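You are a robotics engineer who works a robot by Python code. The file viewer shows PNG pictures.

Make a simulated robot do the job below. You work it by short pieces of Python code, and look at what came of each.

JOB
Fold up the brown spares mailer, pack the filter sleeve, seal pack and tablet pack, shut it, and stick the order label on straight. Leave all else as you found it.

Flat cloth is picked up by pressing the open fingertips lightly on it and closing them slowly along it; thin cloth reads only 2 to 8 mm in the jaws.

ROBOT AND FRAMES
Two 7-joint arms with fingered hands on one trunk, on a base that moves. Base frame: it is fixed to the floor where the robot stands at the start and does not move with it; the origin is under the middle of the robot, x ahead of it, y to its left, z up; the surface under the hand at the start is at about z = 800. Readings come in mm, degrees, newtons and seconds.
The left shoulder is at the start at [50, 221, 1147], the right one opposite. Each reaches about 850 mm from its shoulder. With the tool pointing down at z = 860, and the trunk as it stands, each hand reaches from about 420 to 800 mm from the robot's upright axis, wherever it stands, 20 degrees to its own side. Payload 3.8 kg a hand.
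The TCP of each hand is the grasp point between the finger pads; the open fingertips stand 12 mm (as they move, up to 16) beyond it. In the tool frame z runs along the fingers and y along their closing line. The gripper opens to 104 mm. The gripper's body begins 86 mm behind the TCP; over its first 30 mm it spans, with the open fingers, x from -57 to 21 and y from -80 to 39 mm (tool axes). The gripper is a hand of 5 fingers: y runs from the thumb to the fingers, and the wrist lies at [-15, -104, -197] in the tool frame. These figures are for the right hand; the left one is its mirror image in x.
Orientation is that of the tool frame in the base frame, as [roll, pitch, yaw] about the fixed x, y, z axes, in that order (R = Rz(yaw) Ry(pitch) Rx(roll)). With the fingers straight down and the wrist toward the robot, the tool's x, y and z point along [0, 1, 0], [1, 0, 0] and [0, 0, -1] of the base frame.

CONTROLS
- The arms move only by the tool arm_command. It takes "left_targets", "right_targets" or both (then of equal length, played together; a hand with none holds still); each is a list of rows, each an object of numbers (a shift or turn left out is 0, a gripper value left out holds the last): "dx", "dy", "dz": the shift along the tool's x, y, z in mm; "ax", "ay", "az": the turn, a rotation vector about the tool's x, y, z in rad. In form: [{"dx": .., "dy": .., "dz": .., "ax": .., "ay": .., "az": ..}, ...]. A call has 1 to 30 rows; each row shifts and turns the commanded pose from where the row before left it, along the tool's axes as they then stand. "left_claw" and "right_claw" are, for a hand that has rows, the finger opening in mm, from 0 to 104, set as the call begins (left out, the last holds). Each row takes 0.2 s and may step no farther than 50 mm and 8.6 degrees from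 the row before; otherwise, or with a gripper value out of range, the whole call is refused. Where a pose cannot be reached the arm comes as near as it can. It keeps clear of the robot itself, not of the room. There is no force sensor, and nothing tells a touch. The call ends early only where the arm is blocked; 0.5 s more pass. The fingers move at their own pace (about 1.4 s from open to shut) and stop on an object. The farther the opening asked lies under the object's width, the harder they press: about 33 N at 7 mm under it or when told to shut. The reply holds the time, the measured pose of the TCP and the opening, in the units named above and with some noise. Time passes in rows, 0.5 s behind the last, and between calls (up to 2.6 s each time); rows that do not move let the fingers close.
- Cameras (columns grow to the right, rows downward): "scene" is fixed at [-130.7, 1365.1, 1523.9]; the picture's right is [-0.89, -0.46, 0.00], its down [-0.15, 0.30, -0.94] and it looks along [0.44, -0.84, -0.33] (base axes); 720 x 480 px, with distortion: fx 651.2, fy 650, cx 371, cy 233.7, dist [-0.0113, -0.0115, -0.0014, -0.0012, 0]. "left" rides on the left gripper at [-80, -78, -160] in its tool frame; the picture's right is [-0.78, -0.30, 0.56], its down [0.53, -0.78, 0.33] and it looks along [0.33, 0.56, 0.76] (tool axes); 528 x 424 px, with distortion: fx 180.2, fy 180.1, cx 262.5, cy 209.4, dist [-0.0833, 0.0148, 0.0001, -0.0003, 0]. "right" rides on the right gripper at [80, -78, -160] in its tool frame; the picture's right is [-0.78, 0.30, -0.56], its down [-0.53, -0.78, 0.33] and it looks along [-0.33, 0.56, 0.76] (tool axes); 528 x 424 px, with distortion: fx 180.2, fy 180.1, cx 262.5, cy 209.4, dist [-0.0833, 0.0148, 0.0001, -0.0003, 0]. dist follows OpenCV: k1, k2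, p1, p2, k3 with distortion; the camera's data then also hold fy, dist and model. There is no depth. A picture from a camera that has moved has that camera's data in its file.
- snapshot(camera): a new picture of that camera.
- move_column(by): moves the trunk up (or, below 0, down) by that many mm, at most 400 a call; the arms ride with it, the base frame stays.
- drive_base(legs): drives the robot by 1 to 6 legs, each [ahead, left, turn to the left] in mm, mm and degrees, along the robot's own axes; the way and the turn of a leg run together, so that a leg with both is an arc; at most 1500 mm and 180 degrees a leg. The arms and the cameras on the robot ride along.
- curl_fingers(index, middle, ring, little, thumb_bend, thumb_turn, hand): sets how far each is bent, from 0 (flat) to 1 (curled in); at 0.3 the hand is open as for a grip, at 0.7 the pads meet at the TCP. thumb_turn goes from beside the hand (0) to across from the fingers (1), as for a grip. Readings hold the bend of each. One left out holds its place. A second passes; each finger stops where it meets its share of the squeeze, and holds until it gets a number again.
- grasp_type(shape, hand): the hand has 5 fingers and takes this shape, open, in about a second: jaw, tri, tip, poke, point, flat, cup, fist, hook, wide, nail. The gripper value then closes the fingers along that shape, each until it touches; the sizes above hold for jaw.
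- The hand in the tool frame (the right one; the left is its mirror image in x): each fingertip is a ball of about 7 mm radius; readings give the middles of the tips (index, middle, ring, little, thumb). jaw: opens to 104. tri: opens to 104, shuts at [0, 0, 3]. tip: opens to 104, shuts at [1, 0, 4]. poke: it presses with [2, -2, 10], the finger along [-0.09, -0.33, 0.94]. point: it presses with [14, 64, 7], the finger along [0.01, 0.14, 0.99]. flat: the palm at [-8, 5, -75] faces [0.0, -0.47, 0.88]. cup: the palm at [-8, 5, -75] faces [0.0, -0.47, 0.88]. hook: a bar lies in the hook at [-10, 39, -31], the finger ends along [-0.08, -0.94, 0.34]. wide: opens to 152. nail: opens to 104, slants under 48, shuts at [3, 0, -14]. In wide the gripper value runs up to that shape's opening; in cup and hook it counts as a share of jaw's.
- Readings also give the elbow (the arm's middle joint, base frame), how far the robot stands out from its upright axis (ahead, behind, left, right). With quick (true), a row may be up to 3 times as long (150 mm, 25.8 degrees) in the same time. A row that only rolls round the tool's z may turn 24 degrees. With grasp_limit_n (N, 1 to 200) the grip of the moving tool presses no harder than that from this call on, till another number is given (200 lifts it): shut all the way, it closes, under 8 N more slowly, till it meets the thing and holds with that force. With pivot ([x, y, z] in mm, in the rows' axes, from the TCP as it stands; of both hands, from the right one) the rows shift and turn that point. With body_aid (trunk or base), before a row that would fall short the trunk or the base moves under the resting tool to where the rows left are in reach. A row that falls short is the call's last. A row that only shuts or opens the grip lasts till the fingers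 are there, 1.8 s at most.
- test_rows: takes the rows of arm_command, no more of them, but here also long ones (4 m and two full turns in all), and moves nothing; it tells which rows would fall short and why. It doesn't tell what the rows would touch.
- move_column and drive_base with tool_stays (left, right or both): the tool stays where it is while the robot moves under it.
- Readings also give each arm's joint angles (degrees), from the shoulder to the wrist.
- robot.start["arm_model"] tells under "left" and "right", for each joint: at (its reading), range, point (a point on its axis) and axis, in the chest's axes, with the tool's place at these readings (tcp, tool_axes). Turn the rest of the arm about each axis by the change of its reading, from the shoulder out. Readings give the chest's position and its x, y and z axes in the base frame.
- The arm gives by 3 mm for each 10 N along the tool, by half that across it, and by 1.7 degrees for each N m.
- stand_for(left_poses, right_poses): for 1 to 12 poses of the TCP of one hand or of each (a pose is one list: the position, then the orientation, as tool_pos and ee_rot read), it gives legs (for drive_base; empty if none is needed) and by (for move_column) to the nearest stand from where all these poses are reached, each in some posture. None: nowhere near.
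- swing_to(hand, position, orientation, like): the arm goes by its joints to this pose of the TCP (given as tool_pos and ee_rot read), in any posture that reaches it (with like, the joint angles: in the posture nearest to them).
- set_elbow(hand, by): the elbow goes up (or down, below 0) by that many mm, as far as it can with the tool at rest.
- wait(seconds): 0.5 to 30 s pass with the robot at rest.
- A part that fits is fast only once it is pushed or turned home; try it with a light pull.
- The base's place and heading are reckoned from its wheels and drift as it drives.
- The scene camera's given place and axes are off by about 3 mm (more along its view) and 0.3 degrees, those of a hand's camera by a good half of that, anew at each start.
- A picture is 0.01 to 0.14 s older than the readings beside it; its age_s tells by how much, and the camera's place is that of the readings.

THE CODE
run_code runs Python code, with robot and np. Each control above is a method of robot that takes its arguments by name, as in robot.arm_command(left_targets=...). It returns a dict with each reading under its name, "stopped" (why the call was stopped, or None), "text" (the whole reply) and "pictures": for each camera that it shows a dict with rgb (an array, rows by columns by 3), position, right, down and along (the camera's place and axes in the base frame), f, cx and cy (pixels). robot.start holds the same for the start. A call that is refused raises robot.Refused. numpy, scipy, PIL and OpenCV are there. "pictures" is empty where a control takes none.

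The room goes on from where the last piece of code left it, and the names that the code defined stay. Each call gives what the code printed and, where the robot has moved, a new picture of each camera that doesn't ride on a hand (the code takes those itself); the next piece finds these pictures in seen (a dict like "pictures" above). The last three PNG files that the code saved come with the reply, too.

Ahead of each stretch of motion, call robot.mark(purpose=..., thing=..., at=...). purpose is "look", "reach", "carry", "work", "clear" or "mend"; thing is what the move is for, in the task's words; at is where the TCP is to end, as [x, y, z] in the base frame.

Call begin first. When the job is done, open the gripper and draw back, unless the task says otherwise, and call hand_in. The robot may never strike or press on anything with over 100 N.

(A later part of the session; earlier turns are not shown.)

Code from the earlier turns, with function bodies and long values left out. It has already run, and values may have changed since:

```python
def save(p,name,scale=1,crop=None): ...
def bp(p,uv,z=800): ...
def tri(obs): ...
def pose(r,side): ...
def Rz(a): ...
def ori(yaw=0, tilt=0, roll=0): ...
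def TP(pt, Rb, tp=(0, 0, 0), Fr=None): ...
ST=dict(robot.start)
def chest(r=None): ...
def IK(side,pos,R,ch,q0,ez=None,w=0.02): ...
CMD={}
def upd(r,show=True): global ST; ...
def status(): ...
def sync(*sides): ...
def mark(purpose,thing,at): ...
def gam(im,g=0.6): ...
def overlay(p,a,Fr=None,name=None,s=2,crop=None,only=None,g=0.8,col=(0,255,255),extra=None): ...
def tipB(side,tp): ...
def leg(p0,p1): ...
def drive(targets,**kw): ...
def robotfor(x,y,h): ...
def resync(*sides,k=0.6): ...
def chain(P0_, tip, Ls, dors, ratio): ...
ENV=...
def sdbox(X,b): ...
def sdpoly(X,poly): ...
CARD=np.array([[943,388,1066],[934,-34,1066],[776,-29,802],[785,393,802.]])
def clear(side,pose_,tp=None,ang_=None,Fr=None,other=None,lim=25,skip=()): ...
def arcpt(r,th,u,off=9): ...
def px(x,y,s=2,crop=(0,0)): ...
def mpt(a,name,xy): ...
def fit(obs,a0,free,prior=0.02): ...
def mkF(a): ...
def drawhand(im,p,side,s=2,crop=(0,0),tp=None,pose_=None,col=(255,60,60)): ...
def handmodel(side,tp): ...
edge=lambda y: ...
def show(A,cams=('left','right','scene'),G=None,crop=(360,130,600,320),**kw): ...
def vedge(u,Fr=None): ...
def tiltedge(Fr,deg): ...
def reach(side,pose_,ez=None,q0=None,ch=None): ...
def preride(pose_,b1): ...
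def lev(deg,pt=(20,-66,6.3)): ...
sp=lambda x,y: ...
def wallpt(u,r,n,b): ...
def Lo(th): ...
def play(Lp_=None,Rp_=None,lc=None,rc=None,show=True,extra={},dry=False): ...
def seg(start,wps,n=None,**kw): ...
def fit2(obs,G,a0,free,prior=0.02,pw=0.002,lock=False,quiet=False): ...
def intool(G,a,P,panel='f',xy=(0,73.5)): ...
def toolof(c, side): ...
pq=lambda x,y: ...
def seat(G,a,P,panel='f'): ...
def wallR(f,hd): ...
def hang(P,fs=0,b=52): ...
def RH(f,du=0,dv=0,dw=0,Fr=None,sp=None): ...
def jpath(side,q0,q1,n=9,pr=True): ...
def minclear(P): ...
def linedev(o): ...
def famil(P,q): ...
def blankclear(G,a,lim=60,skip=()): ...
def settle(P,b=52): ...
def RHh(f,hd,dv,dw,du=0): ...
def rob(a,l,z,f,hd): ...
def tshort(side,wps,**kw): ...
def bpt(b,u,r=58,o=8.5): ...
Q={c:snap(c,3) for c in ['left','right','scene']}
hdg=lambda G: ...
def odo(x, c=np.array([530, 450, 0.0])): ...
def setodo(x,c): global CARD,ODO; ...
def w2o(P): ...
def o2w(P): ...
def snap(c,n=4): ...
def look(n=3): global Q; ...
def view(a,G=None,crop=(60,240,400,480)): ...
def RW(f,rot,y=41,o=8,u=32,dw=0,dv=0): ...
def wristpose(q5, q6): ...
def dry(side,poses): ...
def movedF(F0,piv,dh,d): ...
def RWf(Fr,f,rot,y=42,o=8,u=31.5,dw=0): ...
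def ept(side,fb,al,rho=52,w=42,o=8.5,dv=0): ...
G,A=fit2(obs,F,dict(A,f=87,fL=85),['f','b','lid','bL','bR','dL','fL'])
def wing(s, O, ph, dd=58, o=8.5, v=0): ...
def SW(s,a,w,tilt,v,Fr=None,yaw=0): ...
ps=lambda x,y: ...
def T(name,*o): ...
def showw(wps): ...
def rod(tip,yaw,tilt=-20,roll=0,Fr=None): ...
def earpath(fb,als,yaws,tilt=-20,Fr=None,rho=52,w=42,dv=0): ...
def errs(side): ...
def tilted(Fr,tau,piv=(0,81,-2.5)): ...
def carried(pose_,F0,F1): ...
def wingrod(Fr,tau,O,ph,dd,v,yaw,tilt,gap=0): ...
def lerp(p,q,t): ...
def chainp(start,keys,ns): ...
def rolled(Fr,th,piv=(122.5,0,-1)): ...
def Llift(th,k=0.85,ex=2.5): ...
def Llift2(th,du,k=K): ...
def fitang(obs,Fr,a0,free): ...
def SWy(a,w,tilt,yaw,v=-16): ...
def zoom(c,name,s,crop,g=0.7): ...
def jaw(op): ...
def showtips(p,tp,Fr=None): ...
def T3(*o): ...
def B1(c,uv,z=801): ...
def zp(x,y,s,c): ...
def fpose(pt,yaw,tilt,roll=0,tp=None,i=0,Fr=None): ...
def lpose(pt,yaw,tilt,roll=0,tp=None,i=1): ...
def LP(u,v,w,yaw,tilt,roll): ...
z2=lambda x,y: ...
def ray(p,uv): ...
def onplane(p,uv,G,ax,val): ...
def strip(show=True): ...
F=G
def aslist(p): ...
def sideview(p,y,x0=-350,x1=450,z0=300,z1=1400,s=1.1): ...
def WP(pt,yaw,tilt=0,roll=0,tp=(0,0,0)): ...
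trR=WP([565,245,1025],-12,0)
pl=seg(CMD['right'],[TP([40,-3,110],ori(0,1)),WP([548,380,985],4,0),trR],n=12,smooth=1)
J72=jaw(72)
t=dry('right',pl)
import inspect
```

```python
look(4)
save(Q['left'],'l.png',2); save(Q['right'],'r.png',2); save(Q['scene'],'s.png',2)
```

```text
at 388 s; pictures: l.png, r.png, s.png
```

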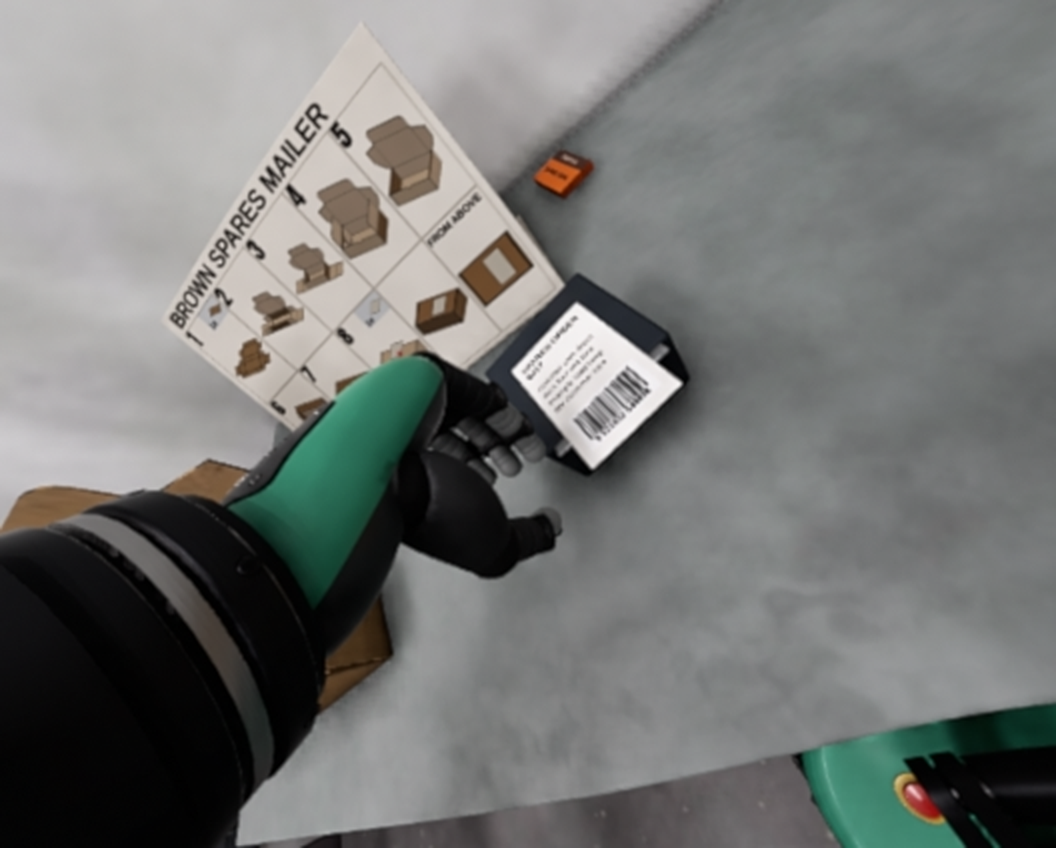

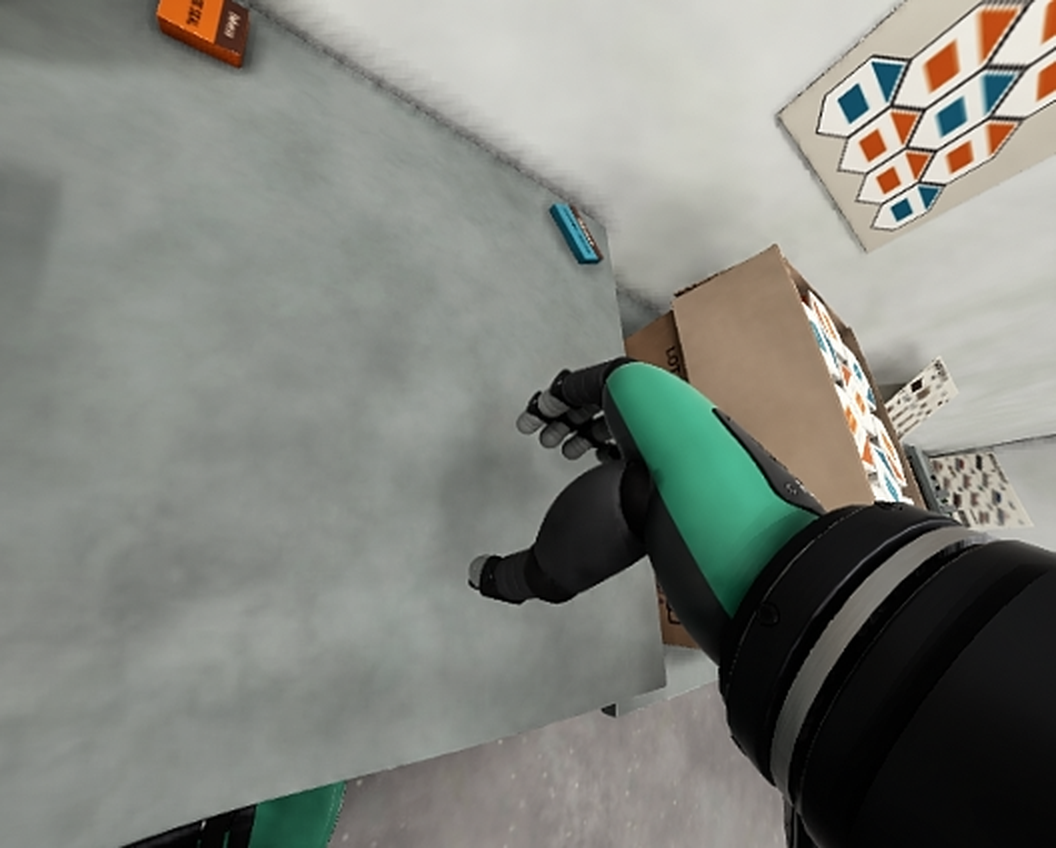

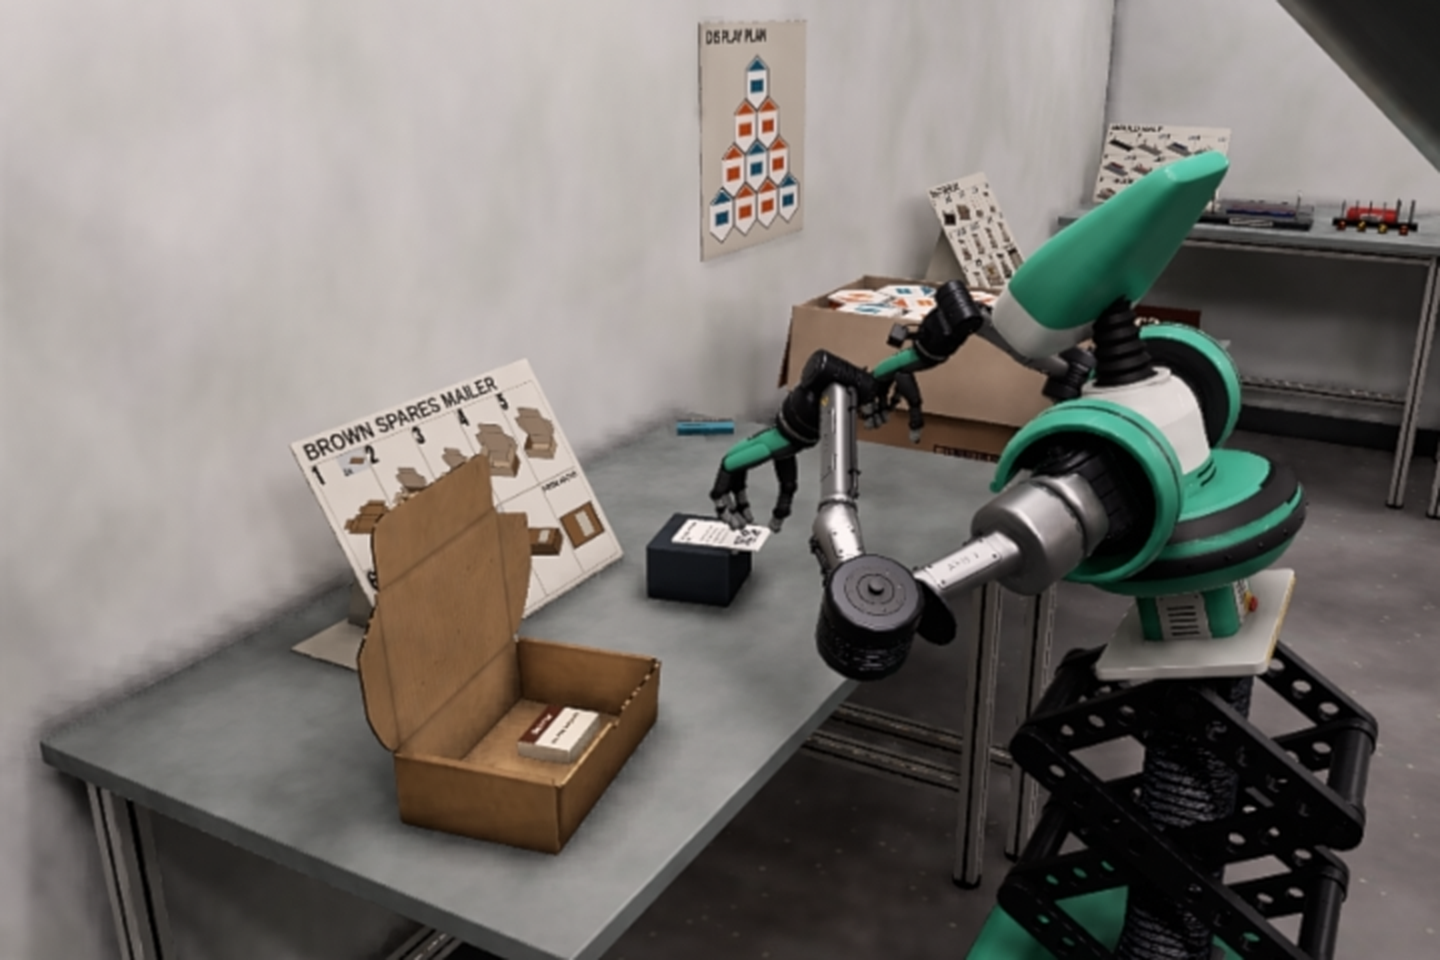

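```python
L_=Q['left'];R_=Q['right']
for uv in [(576,303),(683,382),(594,470),(511,370)]:
    print('label',np.round(bp(L_,(uv[0]/2-0.25,uv[1]/2-0.25),877.5),1))
for uv in [(240,845),(500,808),(800,752),(1050,703)]:
    print('edgeL',np.round(bp(L_,(uv[0]/2-0.25,uv[1]/2-0.25),800.5),1))
for uv in [(130,845),(340,780),(665,685),(606,228),(625,350)]:
    print('edgeR',np.round(bp(R_,(uv[0]/2-0.25,uv[1]/2-0.25),800.5),1))
zoom('left','a.png',12,(255,65,310,110),0.8)
zoom('right','b.png',12,(265,90,320,145),0.8)
zoom('right','c.png',10,(70,0,140,45),0.8)
print(ODO)
```

```text
label [[673.5   4.2 877.5]]
label [[565.1 -25.9 877.5]]
label [[544.5  46.7 877.5]]
label [[656.4  76.5 877.5]]
edgeL [[359.5 678.5 800.5]]
edgeL [[367.5 245.  800.5]]
edgeL [[369.2  25.1 800.5]]
edgeL [[371.  -81.7 800.5]]
edgeR [[ 370.3 -212.9  800.5]]
edgeR [[ 372.9 -302.9  800.5]]
edgeR [[ 378.7 -618.2  800.5]]
edgeR [[1055.8 -610.1  800.5]]
edgeR [[ 796.8 -614.1  800.5]]
(array([ 10.9, -15.9,  -2.1]), array([530., 450.,   0.]))
at 388 s; pictures: a.png, b.png, c.png
```

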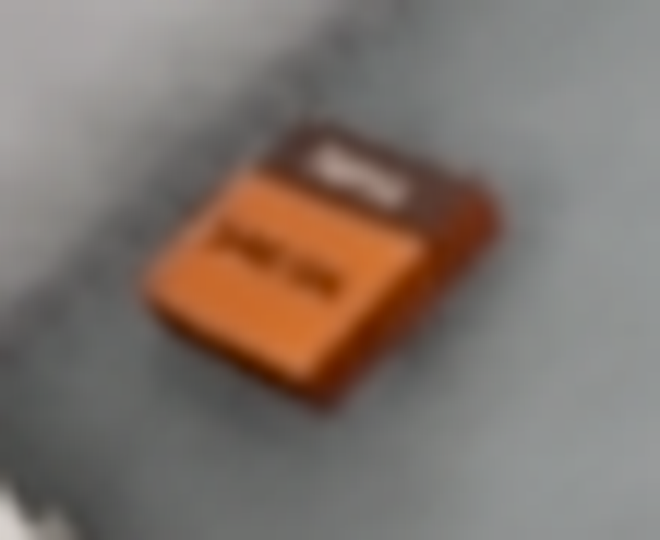

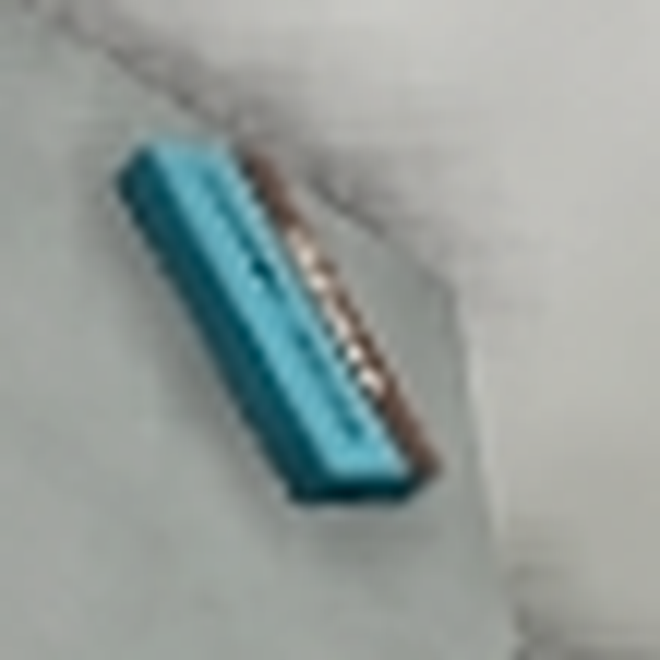

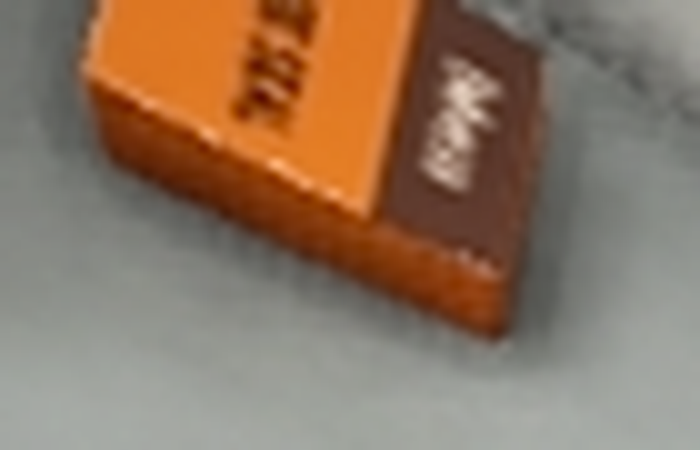

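```python
def z2(x,y,s,c): return (c[0]+x/s-0.5,c[1]+y/s-0.5)
ca=(255,65);cb=(265,90);cc_=(70,0)
print('orange bottom L: near-right',bp(L_,z2(328,408,12,ca),800.5).round(1),'far?',bp(L_,z2(503,232,12,ca),800.5).round(1),'near-left',bp(L_,z2(155,325,12,ca),800.5).round(1))
print('orange bottom R',bp(R_,z2(108,160,10,cc_),800.5).round(1),bp(R_,z2(505,345,10,cc_),800.5).round(1))
print('tri top1',tri([(L_,z2(312,378,12,ca)),(R_,z2(85,70,10,cc_))]))
print('tri top2',tri([(L_,z2(492,192,12,ca)),(R_,z2(510,280,10,cc_))]))
print('tri bot1',tri([(L_,z2(328,408,12,ca)),(R_,z2(108,160,10,cc_))]))
print('tri bot2',tri([(L_,z2(503,232,12,ca)),(R_,z2(505,345,10,cc_))]))
for z in (812,816):
  print(z,'orange top L',[bp(L_,z2(x,y,12,ca),z).round(0).tolist() for x,y in [(312,378),(492,192),(305,115),(140,285)]])
  print(z,'blue top',[bp(R_,z2(x,y,12,cb),z).round(0).tolist() for x,y in [(145,140),(325,475),(440,470),(255,148)]])
print('blue bottom',[bp(R_,z2(x,y,12,cb),800.5).round(0).tolist() for x,y in [(115,185),(295,505),(412,500)]])
```

```text
orange bottom L: near-right [[930.1 -48.1 800.5]] far? [[939.  -99.  800.5]] near-left [[1010.5  -29.9  800.5]]
orange bottom R [[925.7 -46.  800.5]] [[ 937.2 -100.2  800.5]]
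tri top1 (array([921.5, -47.8, 814.5]), [array([-0.2, -0.3]), array([0.1, 0.7])])
tri top2 (array([ 939.8, -100.6,  810.1]), [array([-0.2, -0.3]), array([-0. ,  0.6])])
tri bot1 (array([922.3, -47.6, 804. ]), [array([0.3, 0.3]), array([-0.1, -0.8])])
tri bot2 (array([940.2, -99.3, 799.2]), [array([0.1, 0.2]), array([ 0. , -0.3])])
812 orange top L [[[924.0, -48.0, 812.0]], [[934.0, -100.0, 812.0]], [[1017.0, -85.0, 812.0]], [[1008.0, -32.0, 812.0]]]
812 blue top [[[1007.0, -481.0, 812.0]], [[921.0, -533.0, 812.0]], [[950.0, -577.0, 812.0]], [[1035.0, -519.0, 812.0]]]
816 orange top L [[[917.0, -48.0, 816.0]], [[927.0, -99.0, 816.0]], [[1008.0, -84.0, 816.0]], [[1000.0, -32.0, 816.0]]]
816 blue top [[[1000.0, -478.0, 816.0]], [[915.0, -529.0, 816.0]], [[944.0, -572.0, 816.0]], [[1027.0, -515.0, 816.0]]]
blue bottom [[[1002.0, -480.0, 800.0]], [[921.0, -534.0, 800.0]], [[950.0, -578.0, 800.0]]]
at 388 s; pictures: none, as the robot has not moved
```

```python
sh=np.array([-1,7,0.])
for k in list(ENV): ENV[k]=(ENV[k][0]+sh,ENV[k][1],ENV[k][2])
CARD=CARD+sh
ENV.pop('sleeve',None)
ENV['orange']=(np.array([971,-66,807.]),(42,27,6.5),11.5)
ENV['blue']=(np.array([977,-528,807.]),(49.5,26,6.5),33.)
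ENV['wall']=(np.array([1049+100,-66,1200.]),(100,1500,600),0.7)
for k,v in ST.items():
    if k not in('pictures','text','arm_model'): print(k,v)
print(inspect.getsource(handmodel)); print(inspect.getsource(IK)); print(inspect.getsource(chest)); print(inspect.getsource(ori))
```

```text
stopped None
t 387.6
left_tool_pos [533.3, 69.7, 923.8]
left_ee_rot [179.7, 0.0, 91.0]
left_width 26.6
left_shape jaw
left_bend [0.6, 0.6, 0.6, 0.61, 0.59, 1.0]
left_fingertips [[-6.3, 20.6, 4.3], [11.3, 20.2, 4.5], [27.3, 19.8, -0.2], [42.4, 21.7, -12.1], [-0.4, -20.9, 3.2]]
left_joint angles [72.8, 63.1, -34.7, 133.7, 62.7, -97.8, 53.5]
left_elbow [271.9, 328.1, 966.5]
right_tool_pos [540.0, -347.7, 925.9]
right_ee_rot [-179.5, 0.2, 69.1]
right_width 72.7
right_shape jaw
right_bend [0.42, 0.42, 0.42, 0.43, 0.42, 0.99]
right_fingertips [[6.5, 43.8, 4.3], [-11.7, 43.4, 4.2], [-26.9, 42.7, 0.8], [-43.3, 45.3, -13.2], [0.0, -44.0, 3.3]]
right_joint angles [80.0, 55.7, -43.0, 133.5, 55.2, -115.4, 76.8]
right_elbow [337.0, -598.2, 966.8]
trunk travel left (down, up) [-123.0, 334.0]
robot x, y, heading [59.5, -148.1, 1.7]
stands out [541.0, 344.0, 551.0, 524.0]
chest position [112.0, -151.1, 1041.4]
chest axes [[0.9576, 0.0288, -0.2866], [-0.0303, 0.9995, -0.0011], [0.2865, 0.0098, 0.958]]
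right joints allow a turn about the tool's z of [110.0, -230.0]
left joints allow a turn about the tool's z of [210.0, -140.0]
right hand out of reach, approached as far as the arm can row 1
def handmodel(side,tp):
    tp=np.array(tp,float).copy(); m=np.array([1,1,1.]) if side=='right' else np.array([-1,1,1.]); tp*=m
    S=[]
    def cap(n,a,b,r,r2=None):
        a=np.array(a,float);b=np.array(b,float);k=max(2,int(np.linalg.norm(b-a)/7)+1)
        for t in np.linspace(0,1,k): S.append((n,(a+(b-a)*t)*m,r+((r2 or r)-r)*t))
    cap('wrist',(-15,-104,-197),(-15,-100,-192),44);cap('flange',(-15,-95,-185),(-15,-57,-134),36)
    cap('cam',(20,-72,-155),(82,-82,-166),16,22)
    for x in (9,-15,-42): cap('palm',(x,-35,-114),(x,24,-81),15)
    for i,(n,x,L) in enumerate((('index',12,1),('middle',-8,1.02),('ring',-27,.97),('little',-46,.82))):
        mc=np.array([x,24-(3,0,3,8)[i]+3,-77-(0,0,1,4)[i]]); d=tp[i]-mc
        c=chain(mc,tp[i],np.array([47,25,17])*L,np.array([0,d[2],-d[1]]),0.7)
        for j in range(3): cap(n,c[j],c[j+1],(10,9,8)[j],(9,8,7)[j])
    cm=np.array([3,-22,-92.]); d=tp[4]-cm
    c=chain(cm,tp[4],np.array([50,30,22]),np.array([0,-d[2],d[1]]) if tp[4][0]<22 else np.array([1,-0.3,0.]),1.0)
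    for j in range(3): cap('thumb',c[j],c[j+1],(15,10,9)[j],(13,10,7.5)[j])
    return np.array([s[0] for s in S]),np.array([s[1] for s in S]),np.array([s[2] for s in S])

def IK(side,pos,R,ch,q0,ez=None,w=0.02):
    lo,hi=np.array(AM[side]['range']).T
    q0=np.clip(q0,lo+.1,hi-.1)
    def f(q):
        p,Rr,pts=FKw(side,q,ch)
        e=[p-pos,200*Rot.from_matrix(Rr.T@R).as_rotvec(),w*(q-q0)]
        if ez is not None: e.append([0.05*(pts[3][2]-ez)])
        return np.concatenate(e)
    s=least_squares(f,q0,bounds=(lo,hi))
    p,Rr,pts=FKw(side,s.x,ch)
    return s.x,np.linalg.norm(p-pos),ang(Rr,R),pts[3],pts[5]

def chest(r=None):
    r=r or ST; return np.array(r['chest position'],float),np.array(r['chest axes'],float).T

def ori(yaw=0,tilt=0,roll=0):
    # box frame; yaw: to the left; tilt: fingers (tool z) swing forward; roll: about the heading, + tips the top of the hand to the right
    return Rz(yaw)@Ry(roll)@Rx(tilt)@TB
at 388 s; pictures: none, as the robot has not moved
```

```python
zoom('scene','a.png',4,(470,230,720,480),0.7)
S_=Q['scene']
print(S_['position'])
bw=o2w(np.array([59.5,-148.1,0])-sh); hw=1.7+ODO[0][2]
print(bw,hw)
for z in (680,700,720,740,760):
    print(z,[((bp(S_,(x/2-.25,y/2-.25),z)[0]-bw)@Rz(hw)).round(0).tolist() for x,y in [(1098,668),(1272,668),(1295,570)]])
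```

```text
[-175.3 1355.9 1523.9]
[  49.6 -153.4    0. ] -0.4006099748720928
680 [[123.0, -81.0, 680.0], [-82.0, -198.0, 680.0], [-60.0, -557.0, 680.0]]
700 [[115.0, -44.0, 700.0], [-85.0, -157.0, 700.0], [-64.0, -508.0, 700.0]]
720 [[106.0, -6.0, 720.0], [-89.0, -117.0, 720.0], [-68.0, -459.0, 720.0]]
740 [[98.0, 32.0, 740.0], [-93.0, -77.0, 740.0], [-73.0, -410.0, 740.0]]
760 [[89.0, 69.0, 760.0], [-96.0, -36.0, 760.0], [-77.0, -361.0, 760.0]]
at 388 s; pictures: a.png
```

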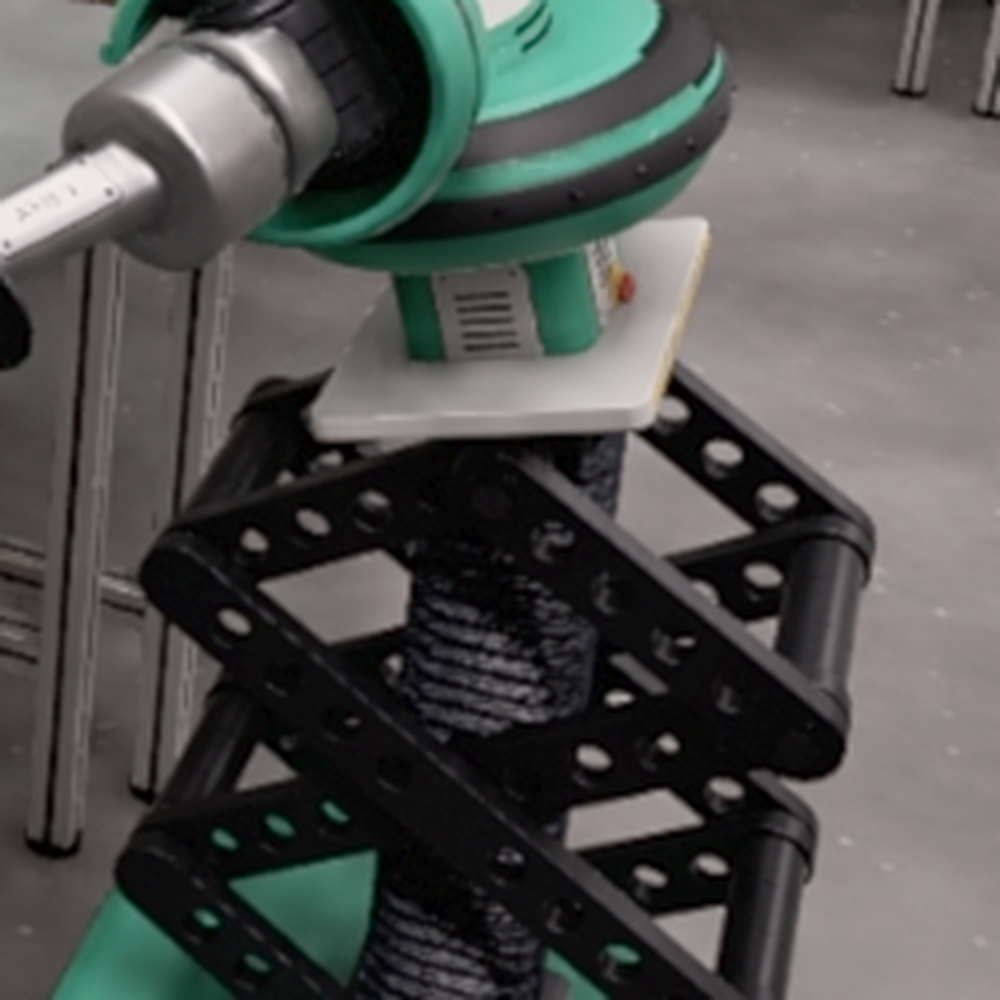

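```python
Gb=dict(o=np.array([bw[0],bw[1],0]),R=Rz(hw))
def onY(uv,y):
    a=bp(S_,uv,0)[0]; c=np.array(S_['position'],float); a=(a-Gb['o'])@Gb['R']; c=(c-Gb['o'])@Gb['R']; t=(y-c[1])/(a[1]-c[1]); return (c+t*(a-c)).round(0)
cs=(470,230)
for n,(x,y) in dict(platefl=(312,425),platebl=(655,420),kneeF=(140,570),kneeFtop=(175,530),kneeB=(848,740),pivot=(490,495),knee2F=(118,868),bar_top=(430,440),chestfront=(250,232)).items():
    print(n,[onY(z2(x,y,4,cs),yy).tolist() for yy in (130,145,160)])
print('right side', [onY(z2(x,y,4,cs),-145).tolist() for x,y in [(705,222),(875,545),(255,390)]])
```

```text
platefl [[78.0, 130.0, 786.0], [74.0, 145.0, 794.0], [71.0, 160.0, 802.0]]
platebl [[-106.0, 130.0, 839.0], [-108.0, 145.0, 847.0], [-109.0, 160.0, 854.0]]
kneeF [[173.0, 130.0, 659.0], [168.0, 145.0, 669.0], [164.0, 160.0, 678.0]]
kneeFtop [[153.0, 130.0, 693.0], [149.0, 145.0, 702.0], [145.0, 160.0, 712.0]]
kneeB [[-229.0, 130.0, 675.0], [-229.0, 145.0, 684.0], [-229.0, 160.0, 693.0]]
pivot [[-26.0, 130.0, 769.0], [-28.0, 145.0, 778.0], [-31.0, 160.0, 786.0]]
knee2F [[171.0, 130.0, 437.0], [166.0, 145.0, 449.0], [162.0, 160.0, 460.0]]
bar_top [[10.0, 130.0, 795.0], [8.0, 145.0, 803.0], [5.0, 160.0, 811.0]]
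chestfront [[125.0, 130.0, 900.0], [121.0, 145.0, 906.0], [117.0, 160.0, 913.0]]
right side [[-92.0, -145.0, 847.0], [-222.0, -145.0, 650.0], [183.0, -145.0, 656.0]]
at 388 s; pictures: none, as the robot has not moved
```

```python
for z in (200,250,300,350):
    print(z,(bp(L_,(805/2,757/2),z)[0]-[59.5,-148,0]).round(0),(bp(R_,(345/2,785/2),z)[0]-[59.5,-148,0]).round(0))
for uv in [(968,885),(1010,855)]: print('leg',(w2o(bp(S_,(uv[0]/2,uv[1]/2),0)[0])+sh).round(0))
print(robot.start['stands out'])
jo=jaw(98); print(np.round(jo,1))
mirr=np.array([-1,1,1.])
PO=WP((971-2,-66,813),11.5,0,0,(7,0,0)); PB=WP((977,-528,813),-57,0,0,(-8,0,0))
print(PO[0],PB[0])
print('L',clear('left',PO,np.array(jaw(100))*mirr,lim=40))
print('R',clear('right',PB,np.array(jaw(74)),lim=40))
def chest_mv(x,y,h):
    c,A=chest(); b=ST['robot x, y, heading']; M=Rz(h-b[2]); return np.array([x,y,0])+M@(c-[b[0],b[1],0]),M@A
for b in [(245,-200,3),(245,-240,3),(230,-220,3),(230,-220,6)]:
    ch=chest_mv(*b)
    print(b,'L',reach('left',PO,1000,None,ch),'R',reach('right',PB,1000,None,ch))
```

```text
200 [113. 251. 200.] [  42. -286.  200.]
250 [129. 245. 250.] [  64. -275.  250.]
300 [145. 238. 300.] [  87. -265.  300.]
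350 [161. 231. 350.] [ 109. -254.  350.]
leg [ 461. -554.    0.]
leg [ 428. -680.    0.]
[639.0, 316.0, 325.0, 576.0]
[[  6.2  54.9   2.5]
 [-11.5  56.1   3.7]
 [-28.1  56.1  -0.4]
 [-43.2  53.5 -17.8]
 [ -0.1 -55.8   2.5]]
[970.4 -72.9 813. ] [ 983.7 -523.6  813. ]
L table:middle 2,thumb 3,index 3 | orange:index 5,ring 6,middle 6 | wall:index 14,middle 14,ring 21
R table:middle 2,thumb 2,index 2 | blue:index 11,thumb 11,middle 11 | wall:cam 23,index 28,palm 35
(245, -200, 3) L q [100  22 -82  67  51 -71  58] e 0/0 el [ 600.  116. 1000.] R q [ 98  36 -78  60  44 -87  82] e 0/0 el [ 605. -557. 1000.]
(245, -240, 3) L q [ 99  27 -82  69  53 -69  55] e 0/0 el [ 590.  101. 1000.] R q [ 99  33 -78  60  44 -90  85] e 0/0 el [ 614. -579. 1000.]
(230, -220, 3) L q [100  21 -81  62  52 -69  53] e 0/0 el [ 585.   95. 1000.] R q [ 99  31 -77  53  43 -87  81] e 0/0 el [ 603. -551. 1000.]
(230, -220, 6) L q [100  15 -80  57  52 -68  51] e 0/0 el [ 579.   83. 1000.] R q [ 98  37 -77  58  44 -88  83] e 0/0 el [ 607. -562. 1000.]
at 388 s; pictures: none, as the robot has not moved
```

```python
sync()
BT=(235,-205,2)
HL=WP((950,-108,905),11.5); HR=WP((962,-505,895),-57)
pL=preride(HL,BT); pR=preride(HR,BT)
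print(pL[0],pR[0])
sL_=seg(CMD['left'],[pL],n=10); sR_=seg(CMD['right'],[pR],n=10)
print(dry('left',sL_)); print(dry('right',sR_))
for p in sL_[::2]+[sL_[-1]]: print(p[0].round(0),clear('left',p,np.array(jaw(100))*mirr,lim=40))
for t in np.linspace(0,1,6):
    p=lerp(pL,HL,t); q=lerp(pR,HR,t); print(p[0].round(0),clear('left',p,np.array(jaw(100))*mirr,lim=50),'||',clear('right',q,np.array(jaw(74)),lim=50))
```

```text
[775.  -54.8 905. ] [ 784.9 -451.9  895. ]
every row is in reach
every row is in reach
[547.  63. 923.] disp:middle 36,index 38 | label:index 36,middle 36
[600.  35. 919.] disp:middle 32,index 33,ring 36 | label:middle 30,thumb 31,index 31
[654.   7. 914.] disp:thumb 28,index 31,middle 31 | label:thumb 26
[708. -20. 910.] disp:thumb 25 | label:thumb 31
[762. -48. 906.] card:ring 23,middle 29,little 33
[775. -55. 905.] card:ring 17,little 22,middle 30
[775. -55. 905.] card:ring 17,little 22,middle 30 || 
[810. -65. 905.] card:little 9,ring 23,middle 39 || 
[845. -76. 905.] card:little 19,palm 28,ring 35 || 
[880. -87. 905.] card:palm 29,little 31,ring 49 || 
[915. -97. 905.] card:palm 45,little 49 || 
[ 950. -108.  905.] wall:index 34,middle 35,ring 42 || wall:cam 45,index 49
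at 388 s; pictures: scene
```

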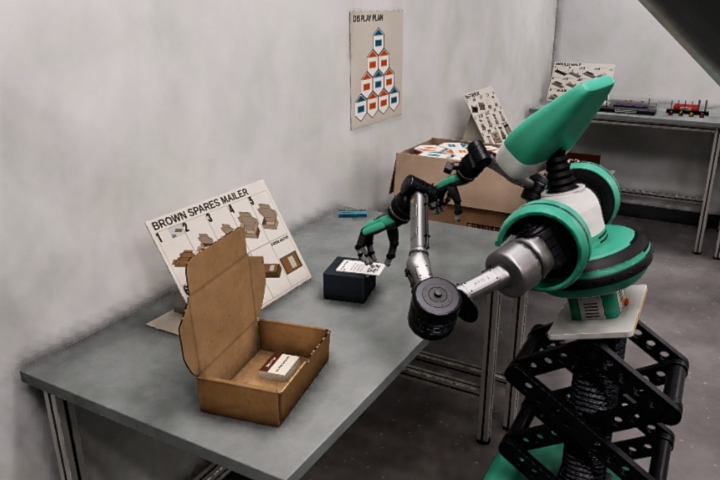

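```python
HL=WP((950,-130,905),11.5); pL=preride(HL,BT)
mark('reach','seal pack and tablet pack',[970,-73,813])
sL_=seg(CMD['left'],[pL],n=9); sR_=seg(CMD['right'],[pR],n=9)
play(sL_,sR_,lc=100,rc=74)
print(ST['stands out'])
look(3)
save(Q['left'],'l.png',2); save(Q['right'],'r.png',2)
```

```text
left box [594.8  95.9 100.6] err [ 0.8 -0.5 -1.4] aerr [-0.1  0.1 -0.3] w 95.6 elbow [429.5, 111.7, 986.0] q [ 96.  12. -58.  66.  37. -89.  50.]
right box [961.8  24.4  90.7] err [-0.7 -1.2 -1.3] aerr [0.1 0.1 0.1] w 73.6 elbow [421.2, -496.0, 1008.3] q [  99.   32.  -64.   62.   36. -100.   76.]
[793.0, 344.0, 336.0, 431.0]
at 390 s; pictures: scene, l.png, r.png
```

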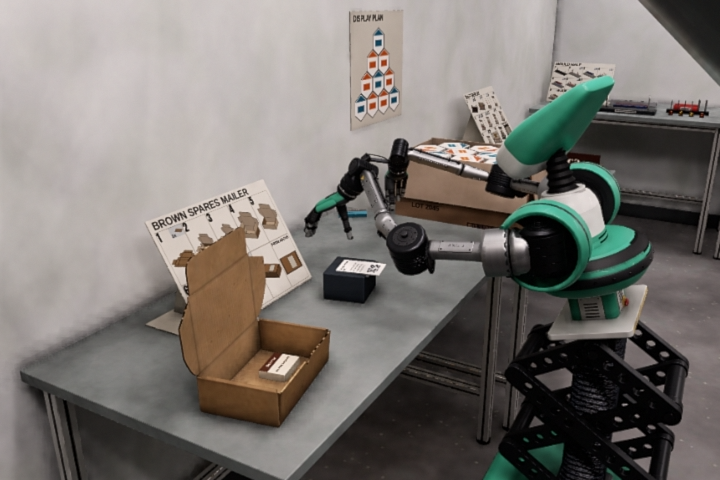

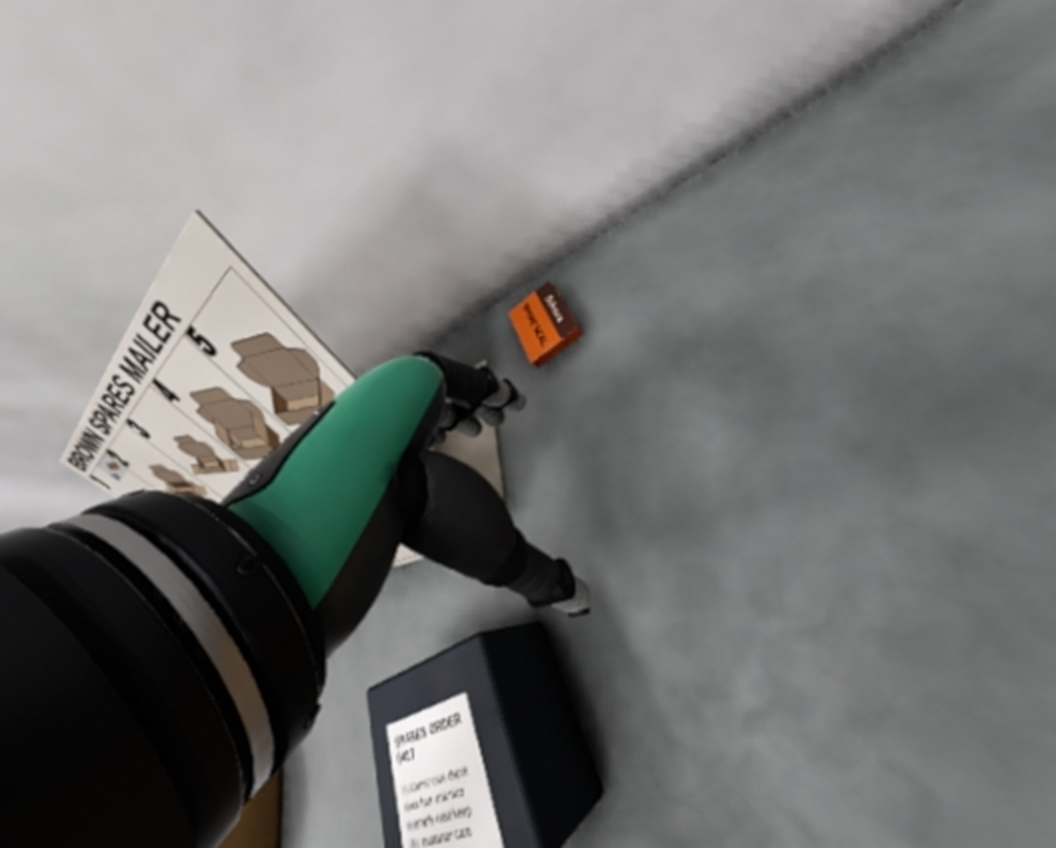

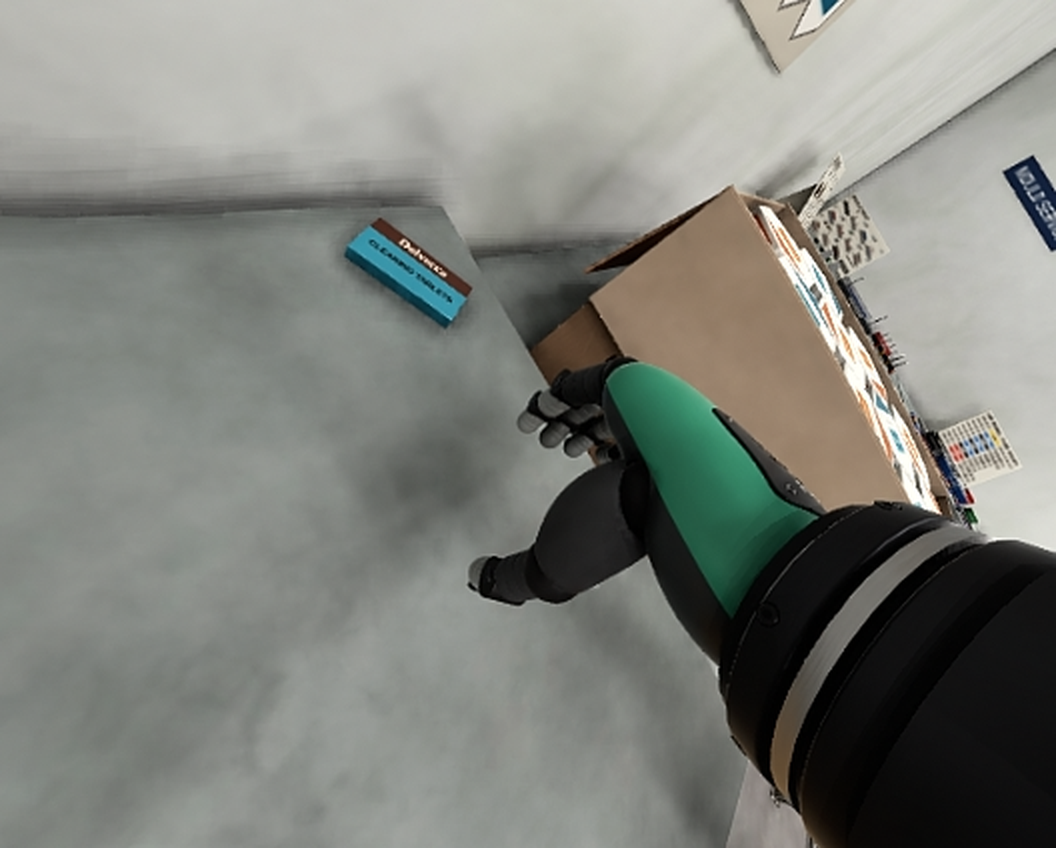

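```python
Q1=dict(Q)
L2=Q['left'];R2=Q['right']
h=lambda x,y:(x/2-.25,y/2-.25)
print('back edge R',[bp(R2,h(x,y),800.5)[0].round(0).tolist() for x,y in [(10,217),(200,215),(443,207)]])
print('back edge L',[bp(L2,h(x,y),800.5)[0].round(0).tolist() for x,y in [(520,284),(700,170),(900,45)]])
print('card top',tri([(L2,h(196,210)),(L_,h(363,22))]))
print('card foot',bp(L2,h(485,361),801).round(0),bp(L2,h(395,567),801).round(0))
zoom('left','a.png',12,(245,135,300,190),0.8)
zoom('right','b.png',9,(165,100,245,170),0.8)
```

```text
back edge R [[1049.0, -309.0, 800.0], [1050.0, -394.0, 800.0], [1055.0, -608.0, 800.0]]
back edge L [[1050.0, -46.0, 800.0], [1051.0, -257.0, 800.0], [1051.0, -418.0, 800.0]]
card top (array([ 929.2,   13.9, 1062.4]), [array([-0., -0.]), array([0., 0.])])
card foot [[970.  16. 801.]] [[777. 164. 801.]]
at 390 s; pictures: a.png, b.png
```

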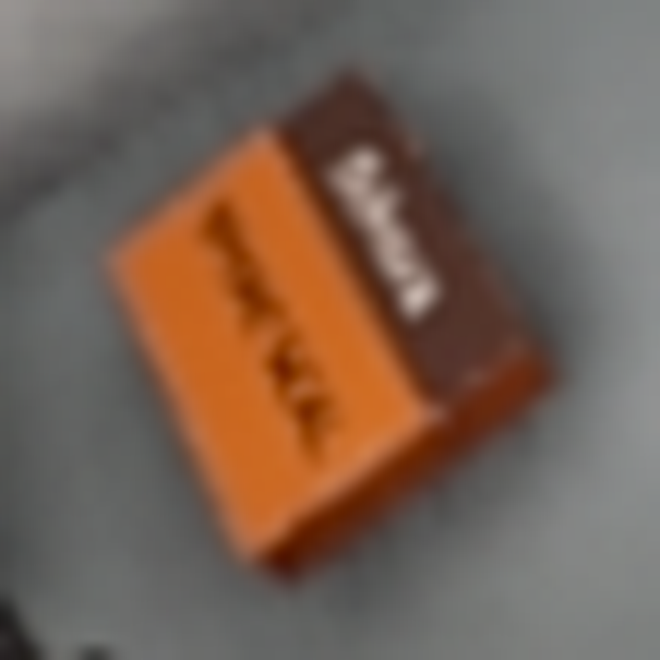

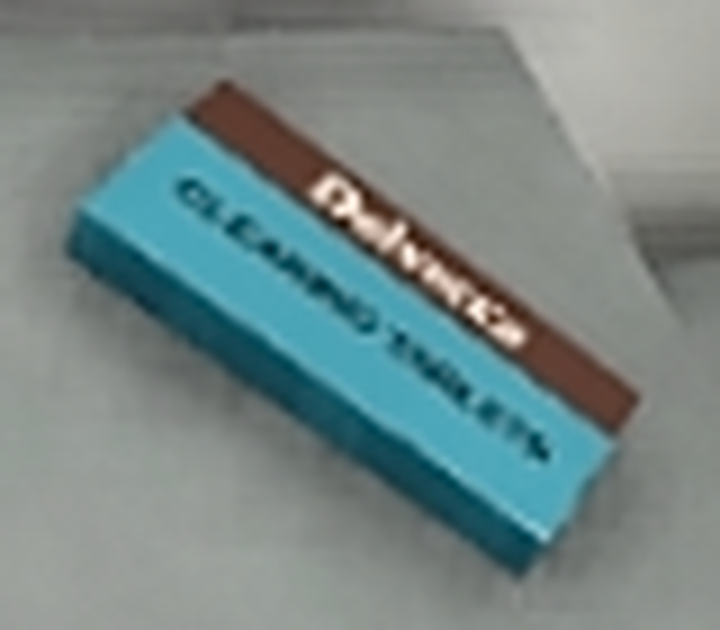

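```python
c1=(245,135);c2=(165,100)
for z in (812,814,816):
    print(z,'or',[bp(L2,z2(x,y,12,c1),z)[0].round(0).tolist()[:2] for x,y in [(245,565),(528,340),(352,66),(108,255)]])
print('or bot',[bp(L2,z2(x,y,12,c1),800.5)[0].round(0).tolist()[:2] for x,y in [(285,590),(562,378)]])
for z in (812,814,816):
    print(z,'bl',[bp(R2,z2(x,y,9,c2),z)[0].round(0).tolist()[:2] for x,y in [(78,205),(548,540),(642,400),(224,78)]])
print('bl bot',[bp(R2,z2(x,y,9,c2),800.5)[0].round(0).tolist()[:2] for x,y in [(66,252),(522,580)]])
mark('reach','seal pack and tablet pack',[970,-73,813])
drive([BT]); sync(); status(); print(ST['stands out'],ST['left_tool_pos'],ST['right_tool_pos'])
look(3)
save(Q['left'],'l.png',2); save(Q['right'],'r.png',2)
```

```text
812 or [[926.0, -45.0], [939.0, -100.0], [1015.0, -84.0], [1006.0, -30.0]]
814 or [[924.0, -46.0], [937.0, -101.0], [1012.0, -85.0], [1004.0, -31.0]]
816 or [[922.0, -47.0], [935.0, -102.0], [1010.0, -86.0], [1002.0, -32.0]]
or bot [[927.0, -46.0], [939.0, -101.0]]
812 bl [[1006.0, -479.0], [922.0, -534.0], [948.0, -575.0], [1033.0, -520.0]]
814 bl [[1004.0, -478.0], [921.0, -533.0], [947.0, -573.0], [1031.0, -519.0]]
816 bl [[1002.0, -477.0], [920.0, -531.0], [946.0, -571.0], [1029.0, -518.0]]
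bl bot [[1005.0, -479.0], [920.0, -533.0]]
legs [[173.7, -62.7, 0.3]]
now [239.4, -213.5, 1.9]
left box [685.8 259.  101.1] err [0. 0. 0.] aerr [0. 0. 0.] w 95.6 elbow [610.8, 58.4, 988.4] q [ 96.  12. -58.  66.  37. -89.  50.]
right box [1053.5  188.3   90.8] err [0. 0. 0.] aerr [0. 0. 0.] w 73.6 elbow [598.6, -551.2, 1006.7] q [  99.   32.  -64.   62.   36. -100.   76.]
[793.0, 354.0, 355.0, 430.0] [953.4, -131.5, 904.1] [963.4, -505.8, 893.8]
at 392 s; pictures: scene, l.png, r.png
```

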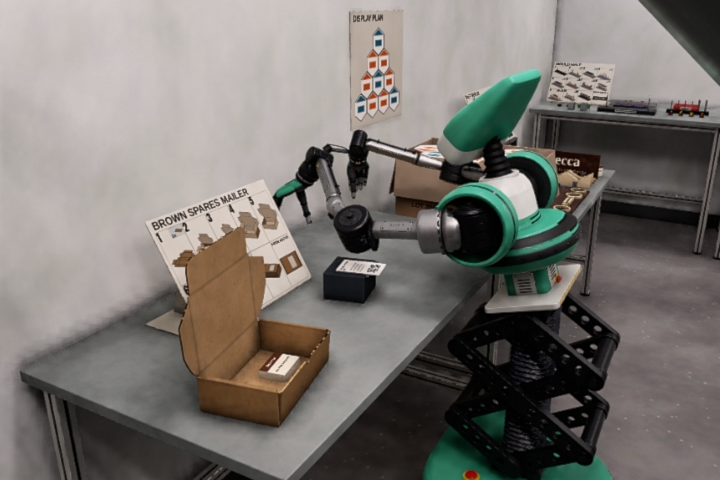

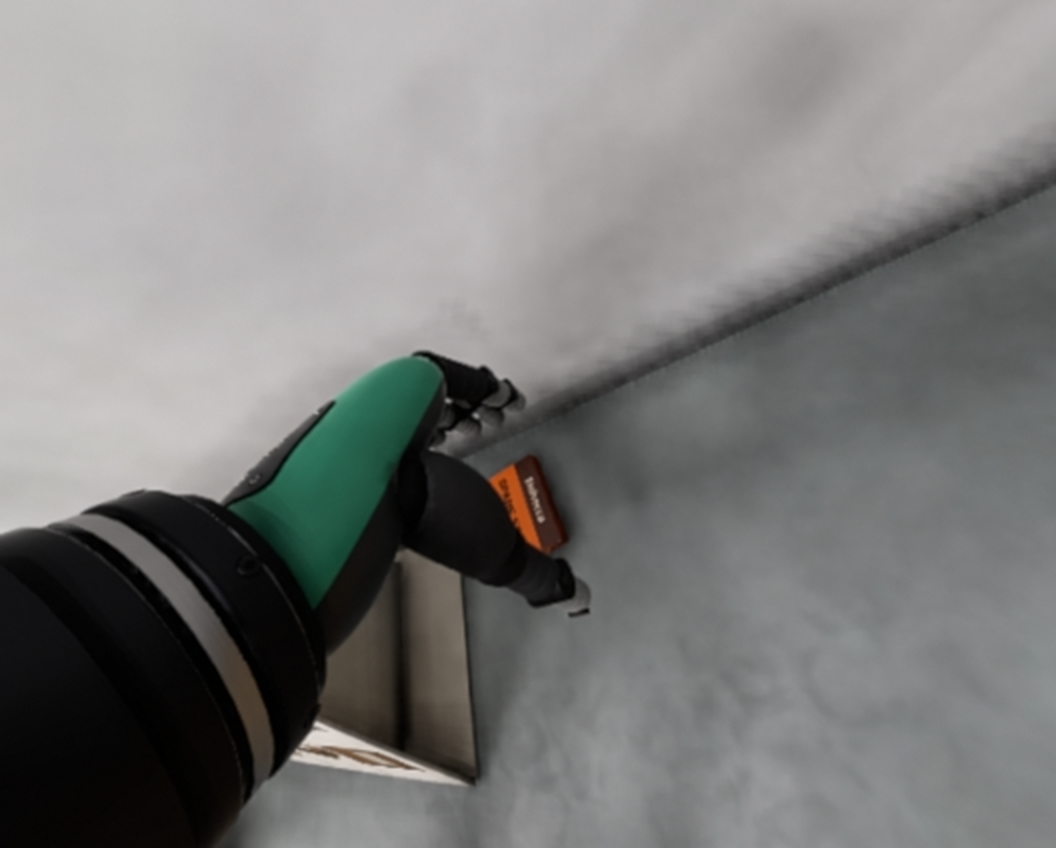

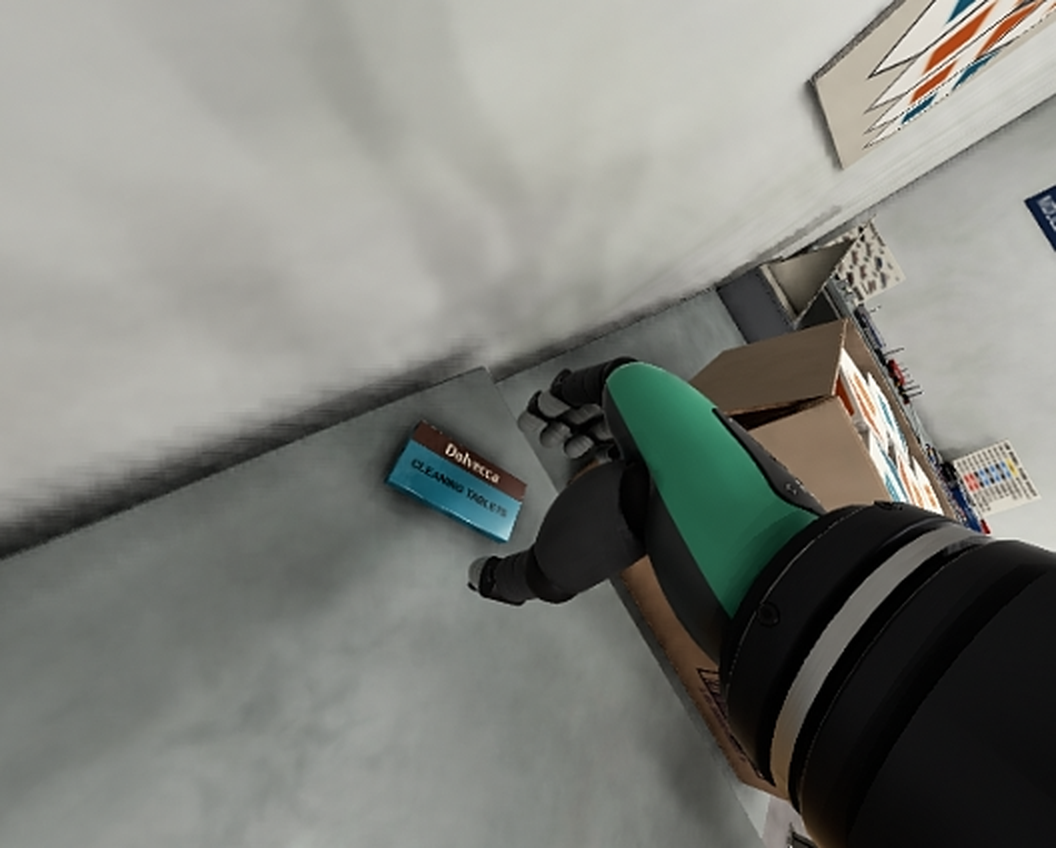

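```python
L3=Q['left'];R3=Q['right']
zoom('left','a.png',12,(238,220,293,285),0.7)
zoom('right','b.png',9,(187,203,272,280),0.7)
print('back edge R',[bp(R3,h(x,y),800.5)[0].round(0).tolist() for x,y in [(5,560),(250,453),(485,367)]])
print('back edge L',[bp(L3,h(x,y),800.5)[0].round(0).tolist() for x,y in [(540,425),(800,304),(1050,190)]])
print('card',bp(L3,h(477,783),801).round(0))
```

```text
back edge R [[1050.0, -313.0, 800.0], [1056.0, -414.0, 800.0], [1056.0, -605.0, 800.0]]
back edge L [[1046.0, -90.0, 800.0], [1051.0, -311.0, 800.0], [1053.0, -443.0, 800.0]]
card [[779.  15. 801.]]
at 392 s; pictures: a.png, b.png
```

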